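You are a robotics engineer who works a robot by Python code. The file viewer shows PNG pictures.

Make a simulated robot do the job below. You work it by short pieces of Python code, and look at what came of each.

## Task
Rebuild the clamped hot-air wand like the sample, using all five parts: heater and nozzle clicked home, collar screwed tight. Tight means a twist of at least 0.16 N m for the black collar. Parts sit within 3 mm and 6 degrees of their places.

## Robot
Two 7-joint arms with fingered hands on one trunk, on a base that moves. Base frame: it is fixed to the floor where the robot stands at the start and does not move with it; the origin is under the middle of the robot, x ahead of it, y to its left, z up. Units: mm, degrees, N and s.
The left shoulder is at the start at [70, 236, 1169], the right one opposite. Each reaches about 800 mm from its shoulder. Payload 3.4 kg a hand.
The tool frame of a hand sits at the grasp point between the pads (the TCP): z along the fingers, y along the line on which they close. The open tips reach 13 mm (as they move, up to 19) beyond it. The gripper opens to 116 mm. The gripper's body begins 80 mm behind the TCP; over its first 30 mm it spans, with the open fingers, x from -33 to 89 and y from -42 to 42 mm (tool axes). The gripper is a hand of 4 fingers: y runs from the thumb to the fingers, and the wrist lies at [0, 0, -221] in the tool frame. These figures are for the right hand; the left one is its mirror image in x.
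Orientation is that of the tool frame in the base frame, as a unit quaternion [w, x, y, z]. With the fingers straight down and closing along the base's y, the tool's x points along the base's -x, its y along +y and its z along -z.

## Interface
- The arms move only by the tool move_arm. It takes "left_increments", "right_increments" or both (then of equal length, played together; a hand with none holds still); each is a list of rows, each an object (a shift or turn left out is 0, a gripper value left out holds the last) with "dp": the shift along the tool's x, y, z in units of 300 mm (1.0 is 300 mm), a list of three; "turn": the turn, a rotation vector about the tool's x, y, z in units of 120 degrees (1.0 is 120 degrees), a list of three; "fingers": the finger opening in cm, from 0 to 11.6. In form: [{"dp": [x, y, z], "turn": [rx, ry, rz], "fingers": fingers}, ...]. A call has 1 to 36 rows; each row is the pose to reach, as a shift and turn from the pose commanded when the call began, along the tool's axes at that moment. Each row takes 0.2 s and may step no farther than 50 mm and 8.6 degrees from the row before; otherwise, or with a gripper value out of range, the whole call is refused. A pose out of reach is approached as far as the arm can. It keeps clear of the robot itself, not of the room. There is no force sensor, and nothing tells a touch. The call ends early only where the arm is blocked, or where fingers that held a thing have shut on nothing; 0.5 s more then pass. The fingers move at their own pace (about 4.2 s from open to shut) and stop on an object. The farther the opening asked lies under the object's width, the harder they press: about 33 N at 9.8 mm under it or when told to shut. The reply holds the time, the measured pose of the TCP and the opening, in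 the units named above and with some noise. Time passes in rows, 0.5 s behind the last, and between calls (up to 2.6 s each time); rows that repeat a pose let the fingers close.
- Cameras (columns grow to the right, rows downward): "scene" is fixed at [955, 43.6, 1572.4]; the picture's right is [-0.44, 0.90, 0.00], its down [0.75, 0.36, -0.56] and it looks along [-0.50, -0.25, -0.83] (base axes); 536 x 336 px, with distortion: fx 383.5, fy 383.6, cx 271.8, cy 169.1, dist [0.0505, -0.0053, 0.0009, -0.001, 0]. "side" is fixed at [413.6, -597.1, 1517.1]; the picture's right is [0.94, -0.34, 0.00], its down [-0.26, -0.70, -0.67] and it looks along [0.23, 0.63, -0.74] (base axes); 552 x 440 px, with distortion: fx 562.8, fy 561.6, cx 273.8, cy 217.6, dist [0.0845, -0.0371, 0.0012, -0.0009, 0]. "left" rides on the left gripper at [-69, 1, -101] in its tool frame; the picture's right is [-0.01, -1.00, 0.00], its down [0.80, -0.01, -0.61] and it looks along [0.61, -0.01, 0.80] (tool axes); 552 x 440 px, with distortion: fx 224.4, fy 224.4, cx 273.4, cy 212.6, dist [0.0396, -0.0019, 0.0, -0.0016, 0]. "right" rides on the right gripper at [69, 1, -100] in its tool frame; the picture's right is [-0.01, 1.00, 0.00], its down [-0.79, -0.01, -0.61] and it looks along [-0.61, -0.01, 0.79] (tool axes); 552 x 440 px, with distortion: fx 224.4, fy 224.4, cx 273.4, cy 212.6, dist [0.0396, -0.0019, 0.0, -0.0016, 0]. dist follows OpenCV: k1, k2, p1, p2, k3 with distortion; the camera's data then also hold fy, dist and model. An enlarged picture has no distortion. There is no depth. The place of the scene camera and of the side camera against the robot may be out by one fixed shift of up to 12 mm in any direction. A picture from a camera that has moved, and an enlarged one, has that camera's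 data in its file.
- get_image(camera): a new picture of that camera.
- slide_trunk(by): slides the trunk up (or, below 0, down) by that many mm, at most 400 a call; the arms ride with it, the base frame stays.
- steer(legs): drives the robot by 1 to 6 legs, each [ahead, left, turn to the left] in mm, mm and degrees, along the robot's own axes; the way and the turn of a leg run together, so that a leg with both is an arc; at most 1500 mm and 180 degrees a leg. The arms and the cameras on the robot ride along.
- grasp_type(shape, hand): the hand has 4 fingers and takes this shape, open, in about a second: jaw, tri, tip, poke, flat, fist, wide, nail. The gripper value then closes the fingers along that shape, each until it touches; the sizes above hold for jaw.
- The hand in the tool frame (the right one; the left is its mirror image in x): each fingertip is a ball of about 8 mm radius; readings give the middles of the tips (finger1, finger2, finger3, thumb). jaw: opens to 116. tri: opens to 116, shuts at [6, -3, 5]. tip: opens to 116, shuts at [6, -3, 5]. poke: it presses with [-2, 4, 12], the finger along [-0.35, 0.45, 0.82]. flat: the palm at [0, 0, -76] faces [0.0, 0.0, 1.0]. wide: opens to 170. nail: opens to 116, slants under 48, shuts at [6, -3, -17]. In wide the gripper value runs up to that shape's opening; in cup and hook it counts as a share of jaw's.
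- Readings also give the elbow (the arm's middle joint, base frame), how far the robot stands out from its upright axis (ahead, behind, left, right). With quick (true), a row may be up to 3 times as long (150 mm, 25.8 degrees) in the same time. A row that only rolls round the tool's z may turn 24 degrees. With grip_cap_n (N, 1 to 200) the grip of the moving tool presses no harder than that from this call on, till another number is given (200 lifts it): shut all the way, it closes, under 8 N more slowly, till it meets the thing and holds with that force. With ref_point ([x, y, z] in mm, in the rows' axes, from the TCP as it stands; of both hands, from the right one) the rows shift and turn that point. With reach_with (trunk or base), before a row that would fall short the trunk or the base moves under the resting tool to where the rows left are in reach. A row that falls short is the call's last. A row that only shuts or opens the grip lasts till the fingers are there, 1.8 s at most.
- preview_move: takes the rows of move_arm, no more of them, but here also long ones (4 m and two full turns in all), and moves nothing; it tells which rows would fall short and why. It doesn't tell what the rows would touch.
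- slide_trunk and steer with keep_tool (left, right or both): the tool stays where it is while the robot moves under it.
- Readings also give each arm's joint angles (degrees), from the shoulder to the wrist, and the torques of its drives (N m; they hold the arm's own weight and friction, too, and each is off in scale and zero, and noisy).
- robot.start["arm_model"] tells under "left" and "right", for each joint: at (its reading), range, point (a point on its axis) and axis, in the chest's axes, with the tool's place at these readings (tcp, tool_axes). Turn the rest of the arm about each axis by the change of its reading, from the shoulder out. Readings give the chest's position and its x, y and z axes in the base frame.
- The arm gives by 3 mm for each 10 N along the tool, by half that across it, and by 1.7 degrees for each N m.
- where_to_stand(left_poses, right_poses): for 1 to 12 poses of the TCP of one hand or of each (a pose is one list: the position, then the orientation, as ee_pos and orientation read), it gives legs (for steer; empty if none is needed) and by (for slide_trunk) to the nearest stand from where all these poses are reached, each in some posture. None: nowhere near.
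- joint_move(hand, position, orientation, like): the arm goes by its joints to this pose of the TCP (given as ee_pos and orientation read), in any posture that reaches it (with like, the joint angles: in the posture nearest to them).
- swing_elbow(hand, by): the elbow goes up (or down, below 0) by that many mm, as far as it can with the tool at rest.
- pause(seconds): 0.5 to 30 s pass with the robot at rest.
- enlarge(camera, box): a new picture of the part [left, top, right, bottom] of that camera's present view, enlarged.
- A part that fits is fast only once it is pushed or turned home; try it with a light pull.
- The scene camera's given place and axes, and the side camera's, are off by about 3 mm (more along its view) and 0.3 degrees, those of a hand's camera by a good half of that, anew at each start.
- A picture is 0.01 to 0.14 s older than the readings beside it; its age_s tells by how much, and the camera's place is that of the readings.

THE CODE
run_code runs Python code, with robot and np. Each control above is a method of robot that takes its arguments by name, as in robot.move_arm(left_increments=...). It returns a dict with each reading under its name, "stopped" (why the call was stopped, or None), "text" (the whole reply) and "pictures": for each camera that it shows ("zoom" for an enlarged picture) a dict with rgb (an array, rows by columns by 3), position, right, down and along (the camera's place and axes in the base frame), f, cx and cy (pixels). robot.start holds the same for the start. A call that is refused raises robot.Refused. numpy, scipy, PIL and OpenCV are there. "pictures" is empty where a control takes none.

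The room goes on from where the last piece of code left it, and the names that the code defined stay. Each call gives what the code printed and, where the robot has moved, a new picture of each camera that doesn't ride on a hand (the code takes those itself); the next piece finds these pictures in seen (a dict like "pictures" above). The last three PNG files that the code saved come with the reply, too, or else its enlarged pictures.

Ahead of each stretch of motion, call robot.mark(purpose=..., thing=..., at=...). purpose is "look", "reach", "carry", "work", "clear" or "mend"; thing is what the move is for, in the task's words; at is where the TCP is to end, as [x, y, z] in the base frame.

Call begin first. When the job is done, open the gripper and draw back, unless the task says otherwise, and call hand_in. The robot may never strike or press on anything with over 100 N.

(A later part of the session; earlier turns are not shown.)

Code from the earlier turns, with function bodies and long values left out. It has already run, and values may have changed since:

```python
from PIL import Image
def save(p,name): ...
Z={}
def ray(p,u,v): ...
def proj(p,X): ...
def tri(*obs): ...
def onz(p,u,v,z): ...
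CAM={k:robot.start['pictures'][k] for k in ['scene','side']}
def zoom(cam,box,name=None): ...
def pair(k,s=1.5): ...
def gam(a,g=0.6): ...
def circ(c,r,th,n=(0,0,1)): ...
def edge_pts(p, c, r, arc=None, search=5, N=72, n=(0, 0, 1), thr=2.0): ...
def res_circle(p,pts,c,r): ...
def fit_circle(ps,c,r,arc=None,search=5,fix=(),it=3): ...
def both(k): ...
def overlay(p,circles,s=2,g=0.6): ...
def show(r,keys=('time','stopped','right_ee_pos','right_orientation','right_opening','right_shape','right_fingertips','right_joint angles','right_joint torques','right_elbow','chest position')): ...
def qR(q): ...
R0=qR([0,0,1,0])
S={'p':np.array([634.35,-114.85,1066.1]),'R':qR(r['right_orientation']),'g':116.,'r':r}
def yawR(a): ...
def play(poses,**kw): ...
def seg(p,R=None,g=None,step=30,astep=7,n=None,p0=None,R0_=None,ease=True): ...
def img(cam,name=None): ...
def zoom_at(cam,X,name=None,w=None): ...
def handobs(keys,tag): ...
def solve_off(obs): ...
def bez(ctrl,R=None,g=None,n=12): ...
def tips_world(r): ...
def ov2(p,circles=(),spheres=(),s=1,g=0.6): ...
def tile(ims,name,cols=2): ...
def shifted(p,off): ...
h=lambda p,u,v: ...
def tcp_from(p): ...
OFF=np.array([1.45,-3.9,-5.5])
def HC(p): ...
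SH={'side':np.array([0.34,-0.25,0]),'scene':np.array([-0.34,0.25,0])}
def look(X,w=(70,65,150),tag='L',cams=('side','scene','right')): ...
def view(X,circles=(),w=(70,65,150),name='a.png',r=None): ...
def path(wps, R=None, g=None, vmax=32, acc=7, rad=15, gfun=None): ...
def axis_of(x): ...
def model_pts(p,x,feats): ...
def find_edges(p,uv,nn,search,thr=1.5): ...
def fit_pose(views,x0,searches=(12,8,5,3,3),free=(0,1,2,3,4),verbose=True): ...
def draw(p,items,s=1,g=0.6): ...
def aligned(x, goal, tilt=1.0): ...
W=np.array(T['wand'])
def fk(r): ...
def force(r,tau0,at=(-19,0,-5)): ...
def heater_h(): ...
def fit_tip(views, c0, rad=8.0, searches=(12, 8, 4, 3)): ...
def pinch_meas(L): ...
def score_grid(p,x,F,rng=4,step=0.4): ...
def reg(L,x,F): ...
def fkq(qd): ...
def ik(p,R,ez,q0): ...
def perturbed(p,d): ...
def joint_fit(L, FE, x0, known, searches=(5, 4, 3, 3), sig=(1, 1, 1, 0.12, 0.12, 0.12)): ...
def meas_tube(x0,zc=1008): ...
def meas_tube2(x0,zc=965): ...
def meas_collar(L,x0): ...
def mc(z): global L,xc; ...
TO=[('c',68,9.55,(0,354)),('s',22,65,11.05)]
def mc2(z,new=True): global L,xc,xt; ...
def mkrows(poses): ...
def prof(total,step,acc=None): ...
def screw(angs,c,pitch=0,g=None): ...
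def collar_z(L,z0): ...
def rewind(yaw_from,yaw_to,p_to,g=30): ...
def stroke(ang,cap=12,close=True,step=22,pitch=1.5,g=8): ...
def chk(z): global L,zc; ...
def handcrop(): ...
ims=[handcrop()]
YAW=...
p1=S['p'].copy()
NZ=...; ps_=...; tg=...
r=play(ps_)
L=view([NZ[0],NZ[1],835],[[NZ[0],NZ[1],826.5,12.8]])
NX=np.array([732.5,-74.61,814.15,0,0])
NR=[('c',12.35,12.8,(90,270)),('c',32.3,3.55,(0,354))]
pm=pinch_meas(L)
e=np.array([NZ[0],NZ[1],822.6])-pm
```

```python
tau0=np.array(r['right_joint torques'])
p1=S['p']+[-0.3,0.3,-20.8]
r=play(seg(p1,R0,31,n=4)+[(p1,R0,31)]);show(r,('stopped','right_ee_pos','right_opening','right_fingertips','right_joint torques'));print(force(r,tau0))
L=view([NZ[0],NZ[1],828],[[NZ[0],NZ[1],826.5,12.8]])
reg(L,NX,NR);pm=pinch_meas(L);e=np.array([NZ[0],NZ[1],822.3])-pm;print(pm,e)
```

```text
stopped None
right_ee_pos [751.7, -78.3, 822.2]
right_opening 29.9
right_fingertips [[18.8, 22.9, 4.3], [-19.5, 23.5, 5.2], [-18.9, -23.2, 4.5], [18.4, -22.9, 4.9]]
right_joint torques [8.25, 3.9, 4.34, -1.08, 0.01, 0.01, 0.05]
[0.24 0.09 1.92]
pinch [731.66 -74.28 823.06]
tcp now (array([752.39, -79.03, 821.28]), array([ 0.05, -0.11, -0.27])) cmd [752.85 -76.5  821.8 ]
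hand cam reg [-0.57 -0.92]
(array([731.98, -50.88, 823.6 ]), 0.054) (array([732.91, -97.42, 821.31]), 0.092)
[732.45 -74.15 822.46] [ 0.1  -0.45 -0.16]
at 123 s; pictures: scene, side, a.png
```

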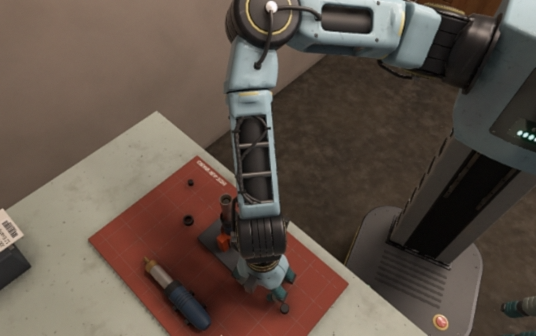

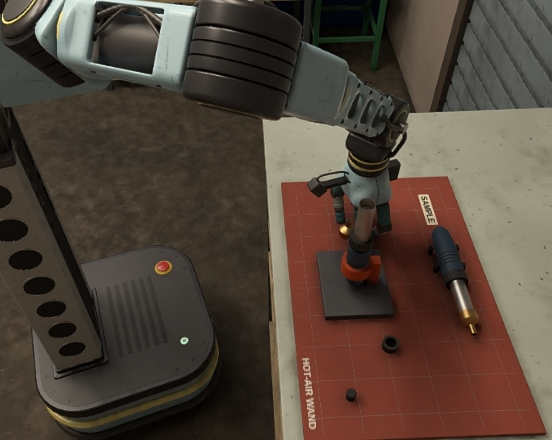

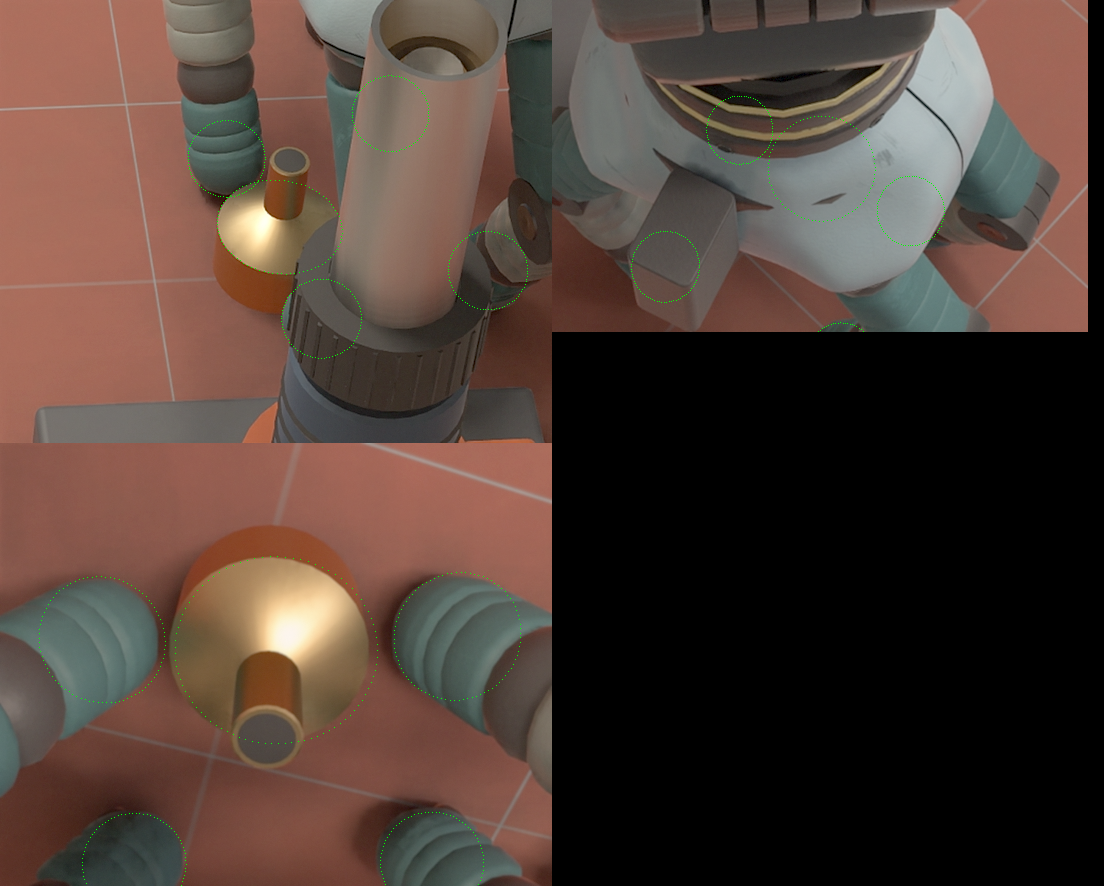

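```python
p1=S['p']+[0.4,-0.35,0]
r=play([(p1,R0,0),(p1,R0,0),(p1,R0,0)],grip_cap_n=8);show(r);print(force(r,tau0))
L=view([NZ[0],NZ[1],828],[[NZ[0],NZ[1],826.5,12.8],[NZ[0],NZ[1],846.4,3.55]])
```

```text
time 125.3
stopped None
right_ee_pos [752.2, -78.8, 821.9]
right_orientation [0.0, 0.003, 1.0, 0.001]
right_opening 14.3
right_shape tri
right_fingertips [[18.8, 17.9, 5.0], [-19.2, 6.2, 3.9], [-18.5, -5.8, 3.8], [18.5, -18.0, 3.6]]
right_joint angles [-56.6, 123.6, 23.0, 103.9, 101.5, -49.7, -57.3]
right_joint torques [9.23, 3.93, 4.48, -1.17, -0.12, -0.16, 0.0]
right_elbow [535.3, -177.2, 1237.8]
chest position [320.4, 276.3, 1170.3]
[ 0.47  0.97 -0.4 ]
pinch [732.1  -74.83 823.1 ]
tcp now (array([751.45, -77.74, 821.97]), array([ 0.07, -0.03, -0.23])) cmd [753.25 -76.85 821.8 ]
at 125 s; pictures: scene, side, a.png
```

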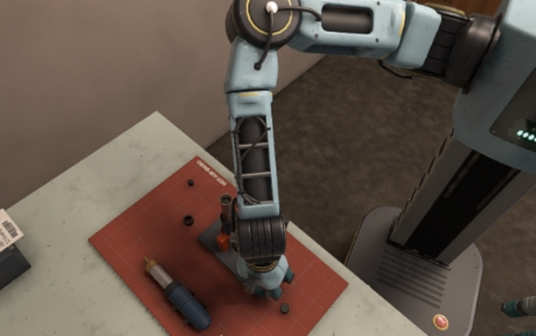

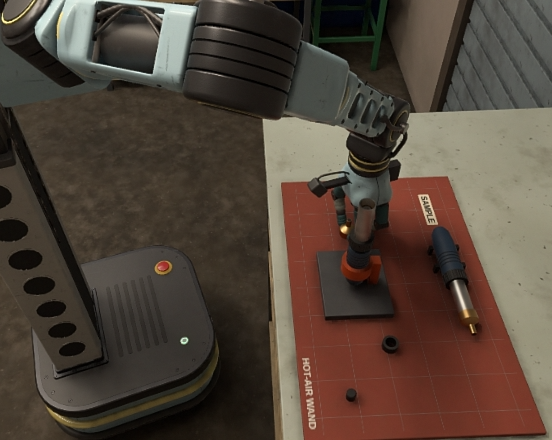

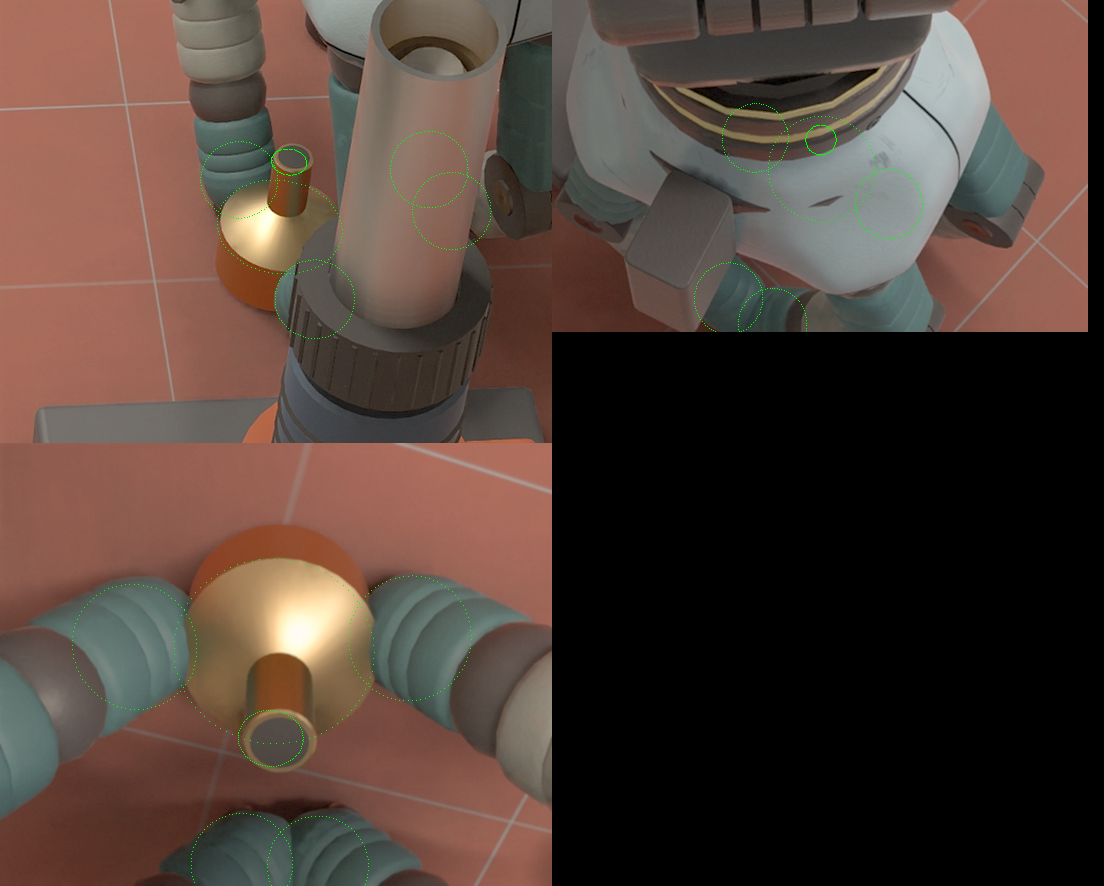

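```python
p0=S['p'].copy();tgt=p0+[-35.4,-97.1,188]
robot.mark(purpose='carry',thing='nozzle',at=[float(tgt[0]),float(tgt[1]),float(p0[2]+170)])
r=play(path([p0+[0,0,203],tgt+[0,0,14],tgt],rad=55,vmax=36));show(r)
L=look([697.4,-171.8,1003],(70,65,150));print(tcp_from(CAM['right']),S['p'])
TX2=np.array([W[0]+0.03,W[1],925.96,0,0])
NF={'side':[('c',32.3,3.6,(0,354)),('s',21,31,3.7),('c',12.35,12.8,(-150,-10)),('s',1,11,12.8,(-1,)),('c',0,12.8,(-80,0))],
    'right':[('c',32.3,3.6,(0,354)),('s',21,31,3.7),('c',12.35,12.8,(-60,60)),('c',12.35,12.8,(110,150)),('c',12.35,12.8,(210,250)),('c',0,12.8,(-60,60))]}
xn=np.array([W[0],W[1],1002,0,0])
tile([draw(L[c],[(xn,NF.get(c,NF['side'])),(TX2,TO)]) for c in L],'a.png')
a=zoom('side',[430,262,510,342],'smp_side');b=zoom('scene',[132,250,202,302],'smp_scene')
tile([gam(a['rgb']),gam(b['rgb'])],'b.png')
```

```text
time 129.0
stopped None
right_ee_pos [717.8, -177.1, 1010.2]
right_orientation [0.001, 0.003, 1.0, 0.001]
right_opening 14.3
right_shape tri
right_fingertips [[19.0, 17.8, 4.4], [-19.2, 6.2, 3.9], [-18.5, -5.8, 3.8], [18.5, -18.0, 3.6]]
right_joint angles [-6.0, 94.2, 14.3, 105.0, 96.2, -96.7, -73.7]
right_joint torques [6.77, 8.79, 6.47, -0.17, -0.05, -0.1, 0.0]
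right_elbow [417.4, -231.1, 1193.5]
chest position [320.0, 275.7, 1170.3]
(array([ 718.14, -175.99, 1009.9 ]), array([ 0.07,  0.03, -0.1 ])) [ 717.85 -173.95 1009.8 ]
at 129 s; pictures: scene, side, a.png, b.png
```

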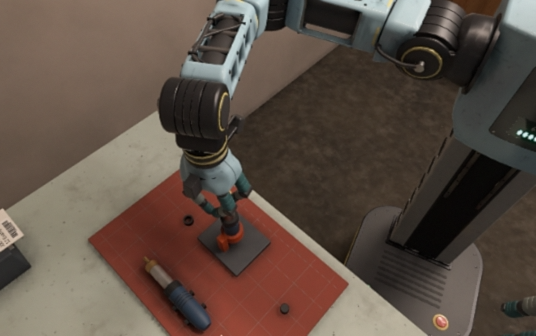

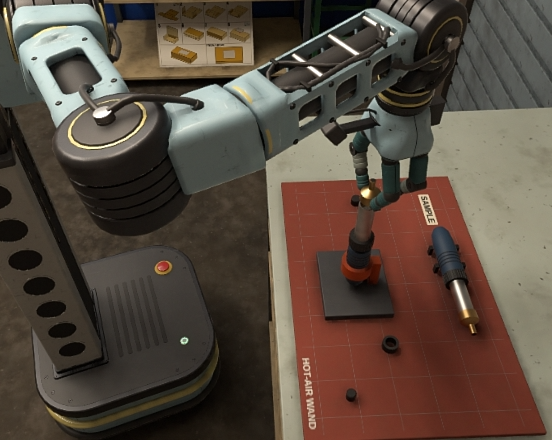

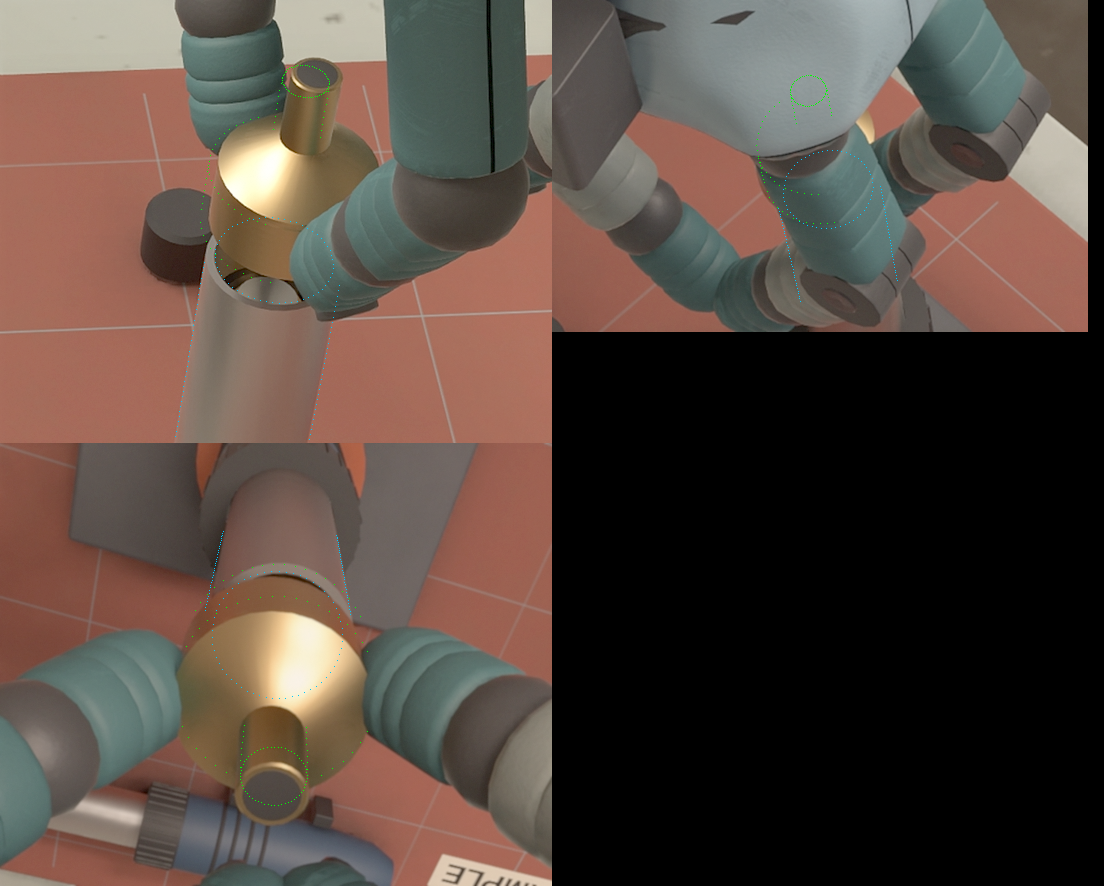

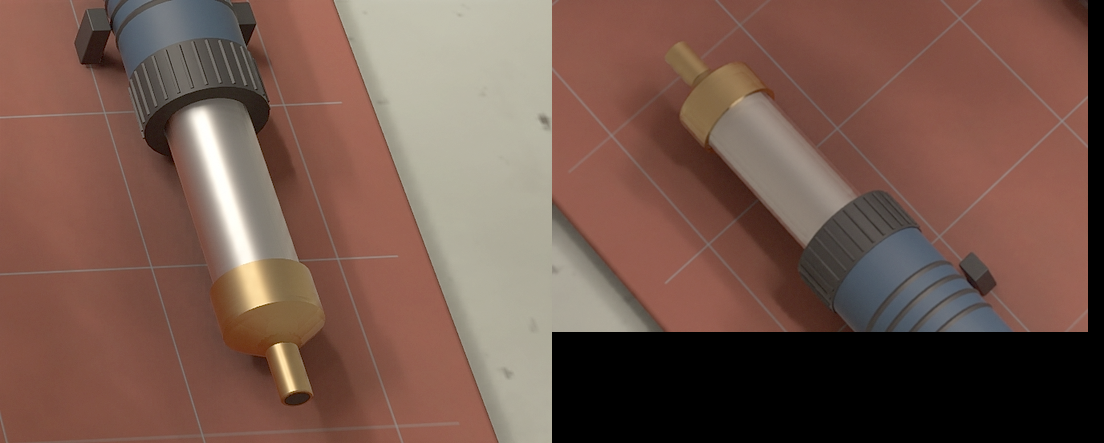

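```python
# check the nozzle model on the first pictures
pa,pb=shifted(Z['nozzle_side'],SH['side']),shifted(Z['nozzle_scene'],SH['scene'])
for rr_ in (2.9,3.0,3.1):
    print(rr_,fit_pose([(p,[('c',32.3,rr_,(0,354))]) for p in (pa,pb)],NX,(2,2,2),free=(0,1,2)))
for rr_ in (3.7,3.85,4.0):
    print(rr_,fit_pose([(p,[('s',21,31,rr_)]) for p in (pa,)],NX,(3,3),free=(0,)))
for f in [('c',12.35,12.8,(-80,80)),('c',0,12.8,(-70,20))]:
    fit_pose([(p,[f]) for p in (pa,pb)],NX,(3,3),free=(0,1,2))
# sample
ps,pc=shifted(Z['smp_side'],SH['side']),shifted(Z['smp_scene'],SH['scene'])
tip,e=tri((ps,297,397),(pc,673-552,48));print('sample tip',tip,e)
cf=onz(ps,207,123,tip[2]);print('collar face',cf,np.linalg.norm(cf-tip))
```

```text
fit [732.4  -74.47 814.4    0.     0.  ] med 0.074 [(32, 59), (40, 59)]
2.9 [732.4  -74.47 814.4    0.     0.  ]
fit [732.34 -74.62 814.73   0.     0.  ] med 0.106 [(43, 59), (59, 59)]
3.0 [732.34 -74.62 814.73   0.     0.  ]
fit [732.47 -74.65 814.89   0.     0.  ] med 0.008 [(59, 59), (59, 59)]
3.1 [732.47 -74.65 814.89   0.     0.  ]
fit [732.3  -74.61 814.15   0.     0.  ] med 0.039 [(13, 16)]
3.7 [732.3  -74.61 814.15   0.     0.  ]
fit [732.64 -74.61 814.15   0.     0.  ] med 0.108 [(16, 16)]
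3.85 [732.64 -74.61 814.15   0.     0.  ]
fit [732.58 -74.61 814.15   0.     0.  ] med 0.055 [(16, 16)]
4.0 [732.58 -74.61 814.15   0.     0.  ]
fit [732.55 -74.58 814.24   0.     0.  ] med 0.011 [(26, 26), (26, 26)]
fit [732.52 -74.6  814.28   0.     0.  ] med 0.01 [(15, 15), (15, 15)]
sample tip [ 810.96 -311.49  831.02] [0.56, 0.56]
collar face [ 835.07 -231.53  831.02] 83.51514666885052
at 129 s; pictures: none, as the robot has not moved
```

```python
NF={'side':[('c',33.0,3.1,(0,354)),('s',22,31,3.97),('c',12.35,12.8,(-150,-10)),('s',1,11,12.8,(-1,)),('c',0,12.8,(-80,-5))],
    'right':[('c',33.0,3.1,(0,354)),('s',22,31,3.97),('c',12.35,12.8,(-55,55)),('c',12.35,12.8,(115,150)),('c',12.35,12.8,(210,245)),('c',0,12.8,(-60,60))]}
CX=np.array([W[0]+0.03,W[1],916.05,0,0])
KN2=[(CX,[('c',16,16.6,(-100,-45)),('c',16,16.6,(45,100)),('c',16,11.28,(-80,80))]),(TX2,[('s',8,45,11.05)])]
def meas_noz(L,x0,rim=True):
    x=score_grid(L['side'],x0,NF['side'])
    x=fit_pose([(L['side'],NF['side'])],x,(6,4,3),free=(0,1,3,4),verbose=False)
    reg(L,TX2,[('c',6.1,16.6,(-100,100)),('c',6.1,11.28,(-80,80)),('s',8,45,11.05)])
    kn=KN2+([(TX2,[('c',68,11.05,(-50,50))])] if rim else [])
    x=joint_fit(L,NF,x,kn,searches=(10,7,5,4,3,2))
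    tile([draw(L[c],[(x,NF[c])]+(kn[:2] if c=='right' else [(TX2,[('s',8,65,11.05),('c',68,11.05,(-90,0))])]),s=2)[:,250:850] for c in NF],'a.png')
    print('offset',x[:3]-TX2[:3]-[0,0,68])
    return x
fit_pose([(L['side'],[('s',8,50,11.05),('c',68,11.05,(-90,0)),('c',68,9.55,(-90,0))])],TX2,(3,3),free=(0,1))
xn=meas_noz(L,[698.5,-172.5,1003,0,0])
```

```text
fit [ 697.2  -171.84  925.96    0.      0.  ] med 0.077 [(72, 100)]
hand cam reg [0.38 0.15]
joint [ 698.3  -172.73 1003.12    0.65    0.43] cam [-0.22 -0.56  0.79  0.2  -0.03 -0.01] [0.084, 0.051, 0.096, 0.049, 0.036]
offset [ 0.9  -0.98  9.16]
at 129 s; pictures: a.png
```

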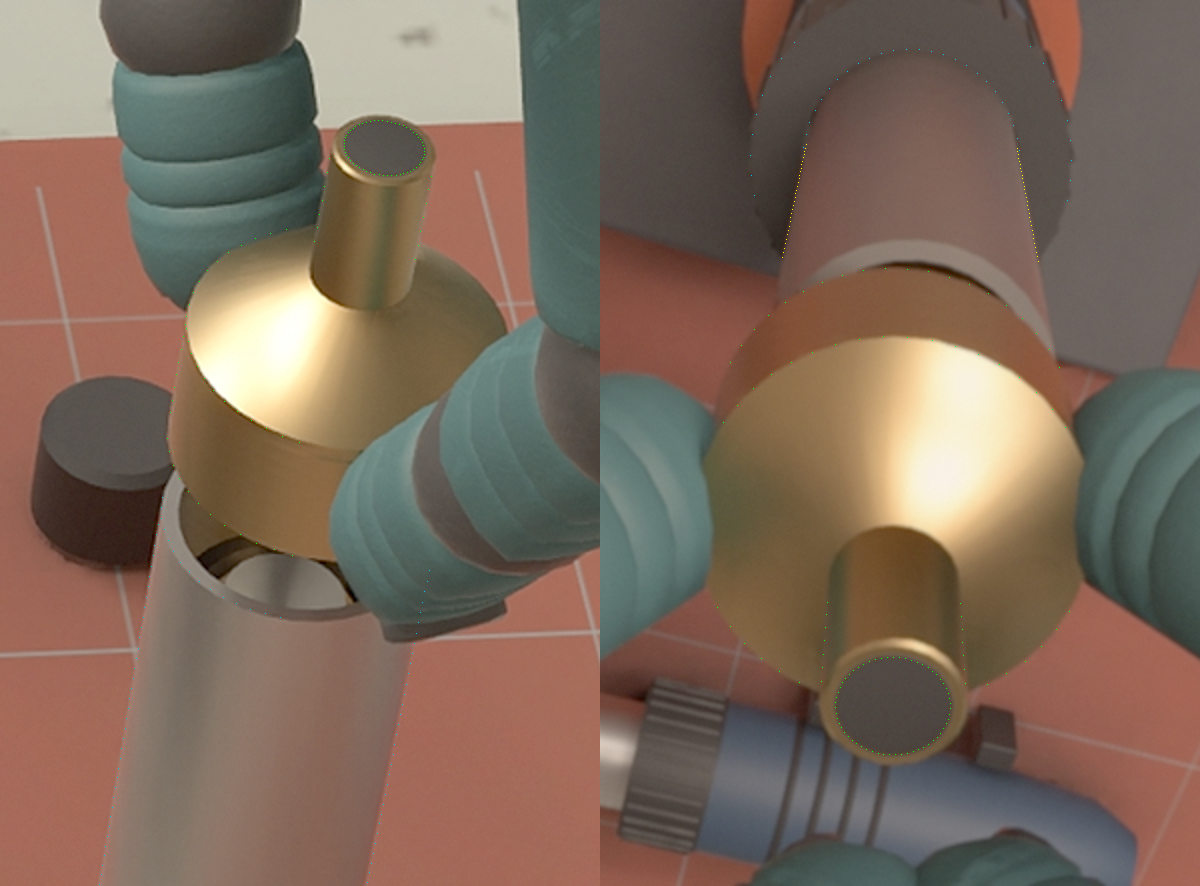

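```python
TX2=np.array([697.33,-171.8,925.96,0,0]);KN2[1]=(TX2,KN2[1][1])
pn,Rn=aligned(xn,[697.33+0.25,-171.8-0.25,996.4],tilt=0.7);print(pn-S['p'])
r=play(seg(pn,Rn,n=3)+[(pn,Rn,None)]);show(r,('stopped','right_ee_pos','right_joint torques'));tau0=np.array(r['right_joint torques'])
L=look([697.4,-171.8,1000],(70,65,150),cams=('side','right'));print(tcp_from(CAM['right']),S['p'])
xn=meas_noz(L,[697.3,-171.8,996.3,0,0],rim=False)
```

```text
[-0.82  0.61 -6.57]
stopped None
right_ee_pos [716.0, -175.4, 1003.1]
right_joint torques [5.82, 9.57, 6.66, 0.05, 0.07, 0.07, 0.04]
(array([ 715.9 , -176.41, 1002.01]), array([ 0.23, -0.4 , -0.1 ])) [ 717.03 -173.34 1003.23]
hand cam reg [-0.53 -0.89]
joint [ 697.37 -171.99  995.2     0.28    0.45] cam [ 0.07 -0.28  1.    0.11 -0.02 -0.  ] [0.065, 0.054, 0.118, 0.005]
offset [ 0.04 -0.19  1.24]
at 130 s; pictures: scene, side, a.png
```

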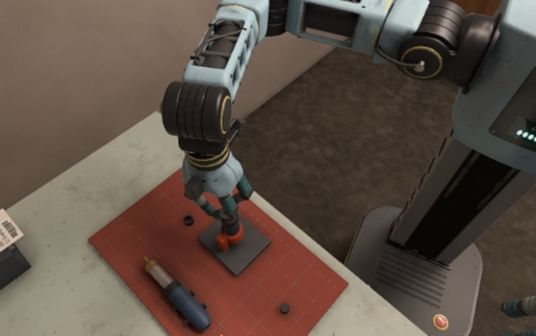

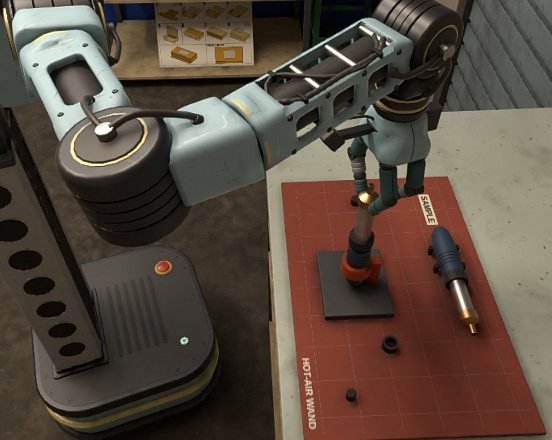

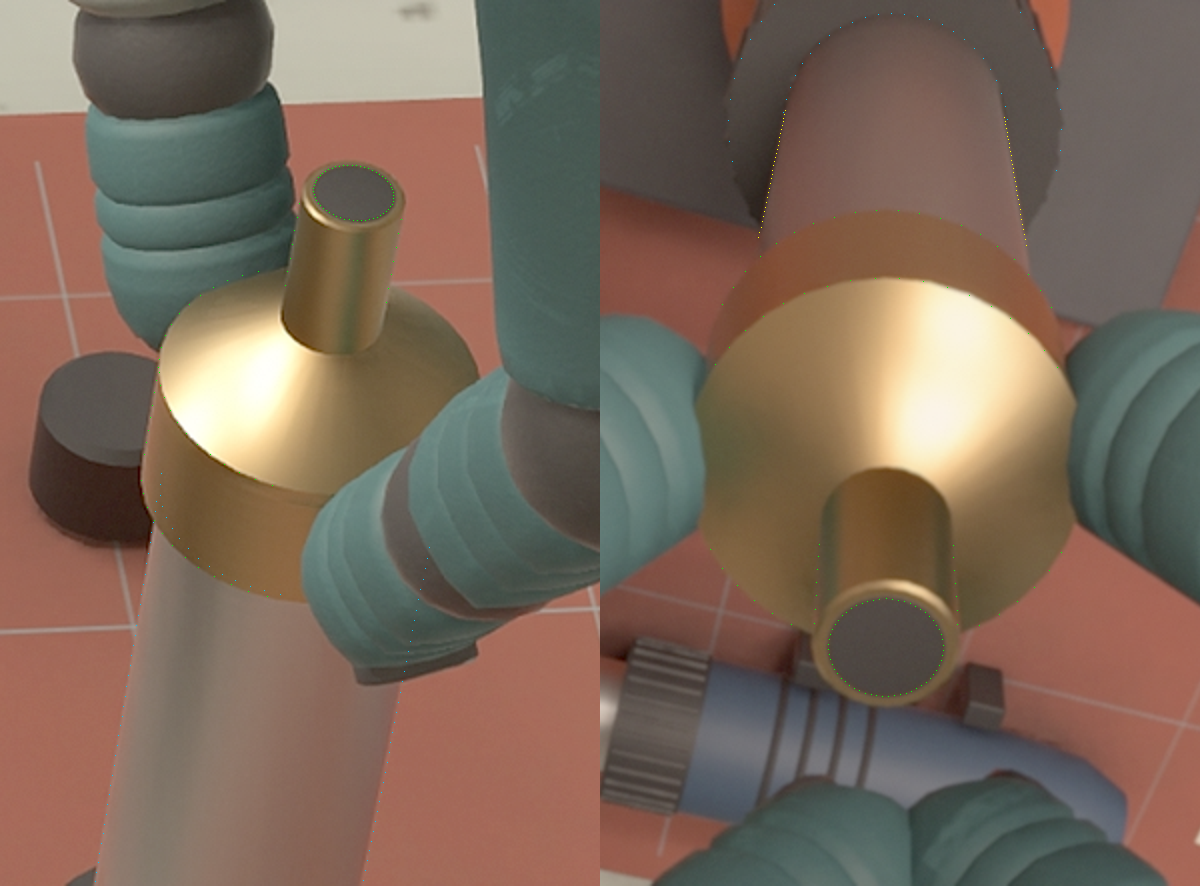

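```python
p0=S['p']+[0,0.1,0]
robot.mark(purpose='work',thing='nozzle',at=[float(v) for v in p0+[0,0,-14]])
r=play([(p0+[0,0,-d],S['R'],None) for d in (1,2.2,3.6,5)]);show(r,('stopped','right_ee_pos','right_joint torques','right_fingertips'));print(force(r,tau0))
L=look([697.4,-171.8,997],(70,65,150),cams=('side','right'));print(tcp_from(CAM['right']),S['p'])
xn=meas_noz(L,[697.3,-171.8,990.7,0,0],rim=False)
```

```text
stopped None
right_ee_pos [717.8, -173.9, 998.6]
right_joint torques [5.54, 8.74, 6.25, -0.08, 0.06, 0.06, 0.01]
right_fingertips [[18.6, 17.5, 4.4], [-19.2, 6.2, 3.9], [-18.5, -5.8, 3.8], [18.5, -18.0, 3.6]]
[0.08 0.1  1.48]
(array([ 716.51, -174.76, 1000.01]), array([ 0.24, -0.4 , -0.15])) [ 717.03 -173.24  998.23]
hand cam reg [-0.27  0.12]
joint [ 697.55 -171.45  991.88    0.68    0.53] cam [ 0.01 -0.49 -0.54  0.17 -0.02 -0.01] [0.07, 0.056, 0.136, 0.069]
offset [ 0.22  0.35 -2.08]
at 131 s; pictures: scene, side, a.png
```

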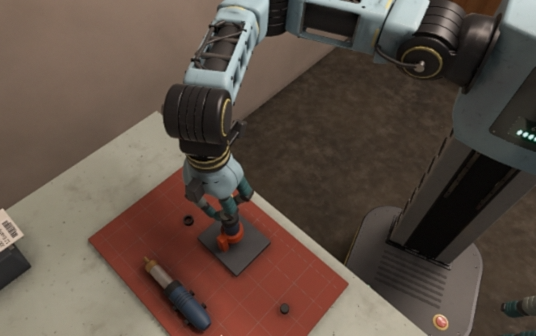

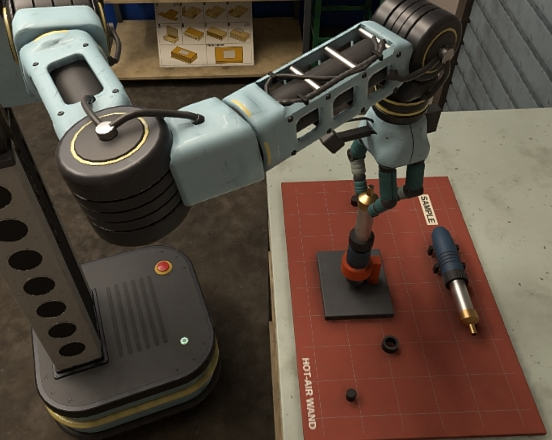

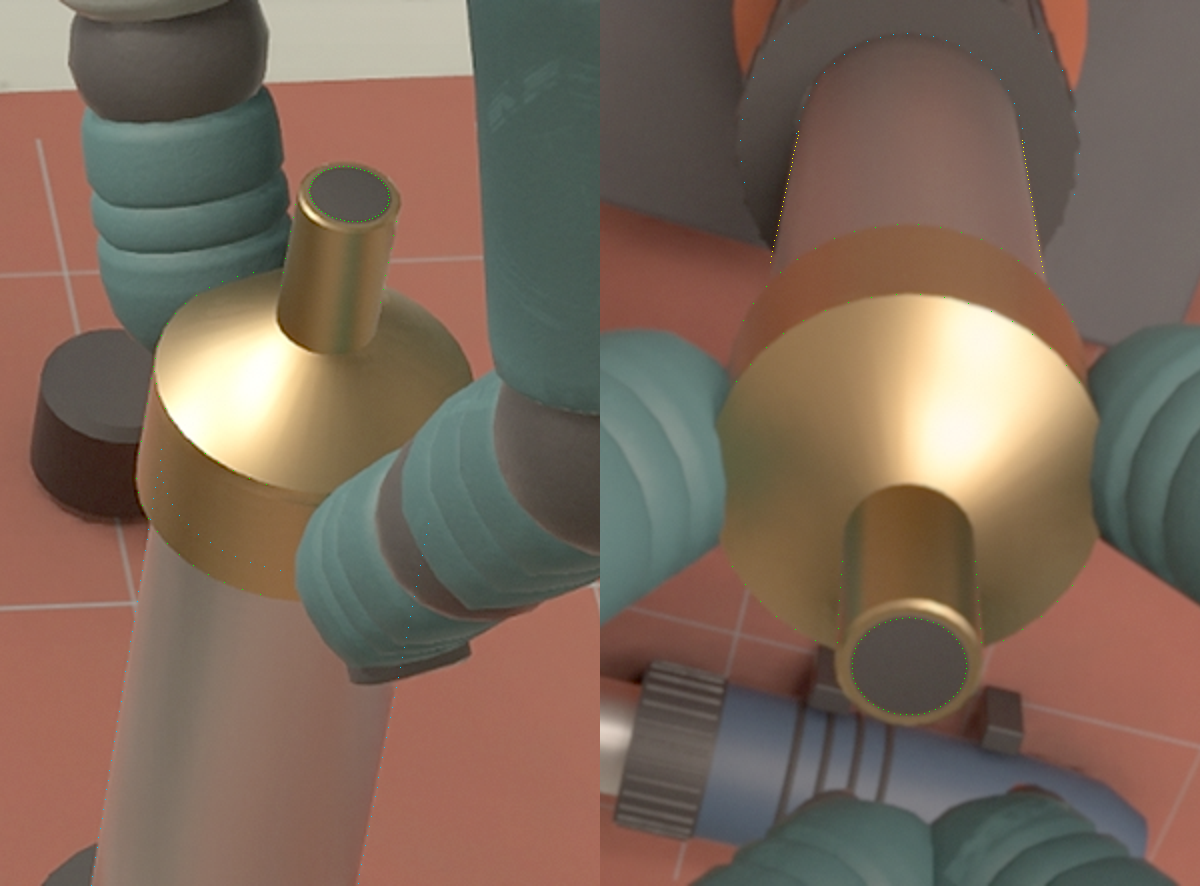

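```python
p0=S['p']+[-0.2,-0.25,0]
r=play([(p0+[0,0,-d],S['R'],None) for d in (1.5,3.5,5.5,7.5,9.5,11,12)]);show(r,('stopped','right_ee_pos','right_joint torques','right_fingertips'));print(force(r,tau0))
def noz_h(z):
    global L,xn
    L=look([697.4,-171.8,992],(70,65,150),cams=('side','right'));print(tcp_from(CAM['right']),S['p'])
    x=score_grid(L['side'],[697.33,-171.8,z,0,0],NF['side'],rng=5)
    uv=proj(L['side'],x[:3])[0];o,d=ray(L['side'],*uv);X=o+d*(-171.8-o[1])/d[1]
    xn=fit_pose([(L['side'],NF['side'])],list(X)+[0,0],(5,3,3),free=(0,2,3))
    tile([draw(L['side'],[(xn,NF['side'])]),gam(L['right']['rgb'])],'a.png')
noz_h(983)
```

```text
stopped None
right_ee_pos [716.2, -175.5, 989.1]
right_joint torques [2.97, 7.02, 3.51, 0.17, -0.06, -0.01, 0.02]
right_fingertips [[18.6, 17.5, 4.4], [-19.2, 6.2, 3.9], [-18.5, -5.8, 3.8], [18.5, -18.0, 3.6]]
[0.86 0.54 9.75]
(array([ 716.42, -175.54,  989.56]), array([ 0.17, -0.18, -0.13])) [ 716.83 -173.49  986.23]
fit [ 697.51 -171.8   987.42   -5.27    0.  ] med 0.056 [(92, 116)]
at 133 s; pictures: scene, side, a.png
```

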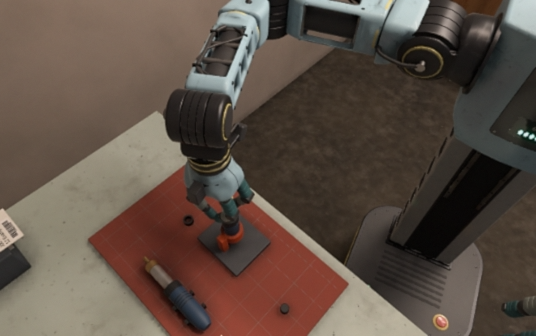

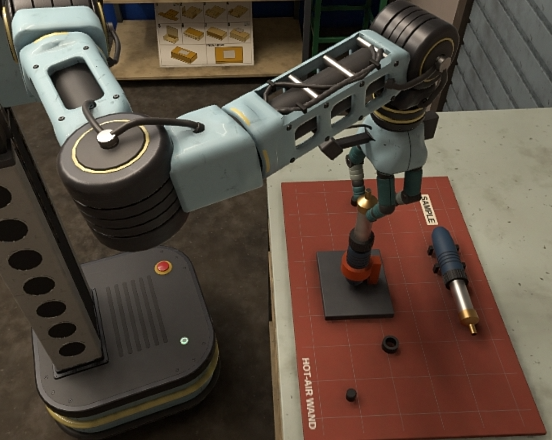

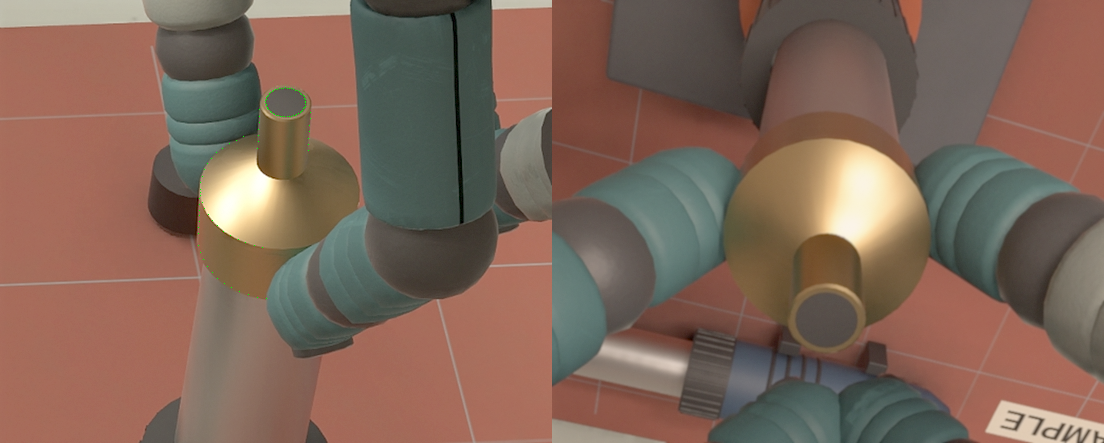

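```python
L=look([697.4,-171.8,996],(60,60,140));print(tcp_from(CAM['right']),S['p'])
xn=meas_noz(L,xn,rim=False)
print(pinch_meas(L));print(tips_world(S['r'])-OFF)
Image.fromarray(gam(L['scene']['rgb'])).save('b.png')
```

```text
(array([ 716.42, -175.54,  989.56]), array([ 0.17, -0.18, -0.13])) [ 716.83 -173.49  986.23]
hand cam reg [ 0.9  -0.34]
joint [ 697.39 -171.65  987.04   -4.66    0.31] cam [ 0.15 -0.33  0.56  0.13  0.04 -0.  ] [0.038, 0.041, 0.164, 0.03]
offset [ 0.06  0.15 -6.92]
(array([ 694.89, -154.25,  993.08]), 0.072) (array([ 695.49, -189.2 ,  991.27]), 0.048)
[ 695.19 -171.73  992.17]
[[ 696.21 -154.05  990.16]
 [ 733.99 -165.42  990.84]
 [ 733.26 -177.42  990.89]
 [ 696.24 -189.55  990.82]]
at 133 s; pictures: a.png, b.png
```

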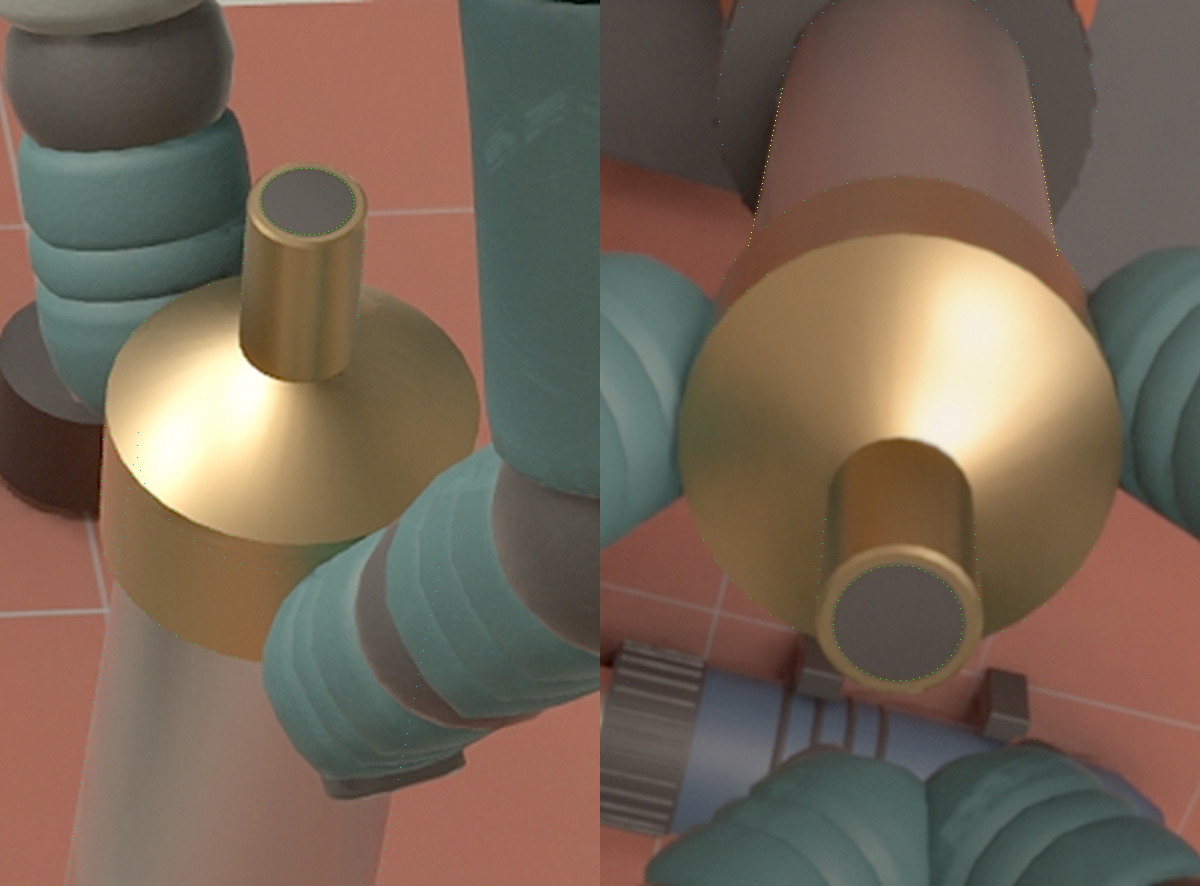

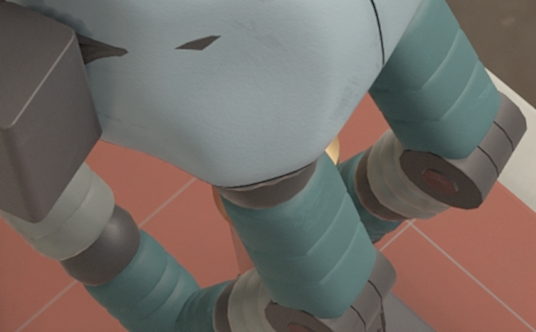

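```python
p0=S['p'].copy();pn=np.array([p0[0]+0.2,p0[1],1012.0])
robot.mark(purpose='mend',thing='nozzle',at=[float(pn[0]),float(pn[1]),1004.])
r=play([(p0+[0,0,2],S['R'],28),(p0+[0,0,3],S['R'],28),(p0+[0,0,3],S['R'],28)]+seg(pn,R0,28,n=4,p0=p0+[0,0,3]));show(r);tau0=np.array(r['right_joint torques'])
L=look([697.4,-171.8,1000],(70,60,160));print(tcp_from(CAM['right']),S['p'])
xn=meas_noz(L,xn,rim=False)
pm=pinch_meas(L);print(pm,'spout',xn[:3]+26*axis_of(xn))
```

```text
time 135.2
stopped None
right_ee_pos [716.5, -175.4, 1011.8]
right_orientation [-0.001, 0.001, 1.0, 0.0]
right_opening 28.8
right_shape tri
right_fingertips [[19.1, 22.2, 4.5], [-18.8, 22.4, 4.2], [-18.6, -22.2, 5.2], [18.6, -22.6, 3.5]]
right_joint angles [-5.4, 94.6, 13.6, 105.1, 96.6, -96.7, -73.6]
right_joint torques [5.78, 9.47, 6.64, -0.23, 0.05, 0.04, 0.03]
right_elbow [416.9, -228.8, 1195.4]
chest position [319.9, 275.8, 1170.0]
(array([ 717.35, -175.86, 1012.1 ]), array([ 0.12,  0.2 , -0.14])) [ 717.03 -173.49 1012.  ]
hand cam reg [ 0.35 -0.04]
joint [ 697.46 -171.67  987.04   -4.49    0.28] cam [-0.17 -0.29 -0.44  0.1  -0.06  0.  ] [0.07, 0.067, 0.191, 0.005]
offset [ 0.13  0.13 -6.92]
(array([ 697.12, -149.61, 1012.29]), 0.062) (array([ 696.66, -194.15, 1012.6 ]), 0.071)
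[ 696.89 -171.88 1012.45] spout [ 695.42 -171.54 1012.96]
at 135 s; pictures: scene, side, a.png
```

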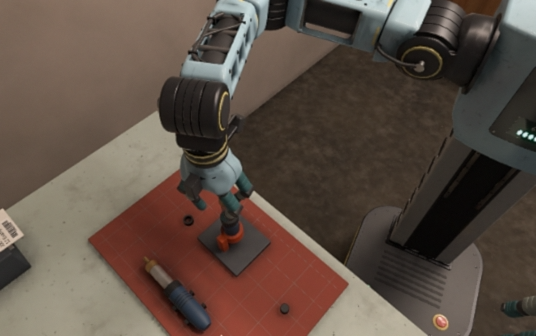

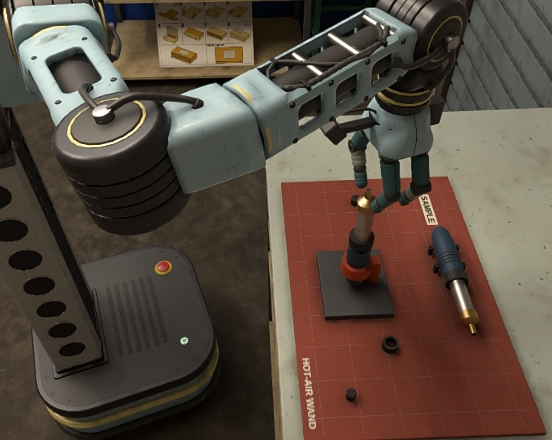

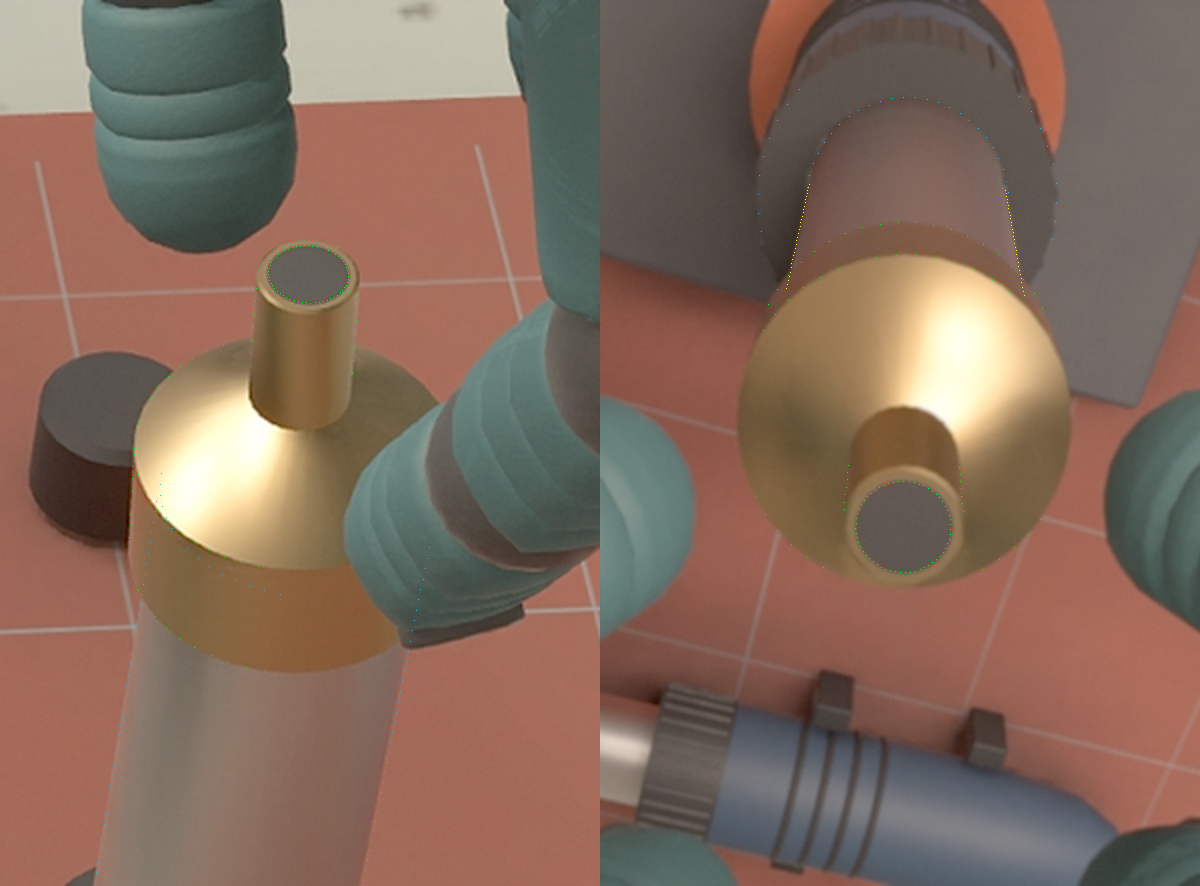

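```python
p1=S['p']+[-1.0,0.15,0]
r=play([(p1,R0,18),(p1,R0,0),(p1,R0,0),(p1,R0,0),(p1+[0.8,0,0],R0,0),(p1+[1.7,0,0],R0,0),(p1+[1.7,0,0],R0,0)],grip_cap_n=8);show(r);print(force(r,tau0))
L=look([697.4,-171.8,1000],(70,60,160));print(tcp_from(CAM['right']),S['p'])
NF={'side':[('c',33.0,3.1,(0,354)),('c',12.35,12.8,(-130,-20)),('s',1,11,12.8,(-1,)),('c',0,12.8,(-80,30))],
    'right':[('c',33.0,3.1,(0,354)),('c',12.35,12.8,(-55,55)),('c',0,12.8,(-55,55))]}
xn=meas_noz(L,[697.4,-171.7,986.5,-1,0],rim=False)
```

```text
time 137.8
stopped None
right_ee_pos [716.6, -175.1, 1011.7]
right_orientation [-0.001, 0.001, 1.0, 0.0]
right_opening 3.0
right_shape tri
right_fingertips [[18.6, 9.7, 4.0], [-19.6, 7.7, 4.5], [-19.2, -4.2, 4.5], [19.6, -10.4, 3.5]]
right_joint angles [-5.6, 95.0, 13.6, 105.0, 96.9, -96.3, -73.6]
right_joint torques [6.09, 9.31, 6.81, -0.73, 0.05, 0.21, -0.03]
right_elbow [417.5, -228.5, 1199.4]
chest position [319.7, 275.7, 1170.0]
[-0.79  0.05 -0.21]
(array([ 717.48, -175.62, 1012.07]), array([ 0.08,  0.23, -0.15])) [ 717.73 -173.34 1012.  ]
hand cam reg [ 0.55 -0.82]
joint [ 698.21 -171.69  986.45   -3.44    0.54] cam [ 0.59 -0.37 -0.89  0.12  0.13 -0.  ] [0.068, 0.062, 0.18, 0.061]
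offset [ 0.88  0.11 -7.51]
at 138 s; pictures: scene, side, a.png
```

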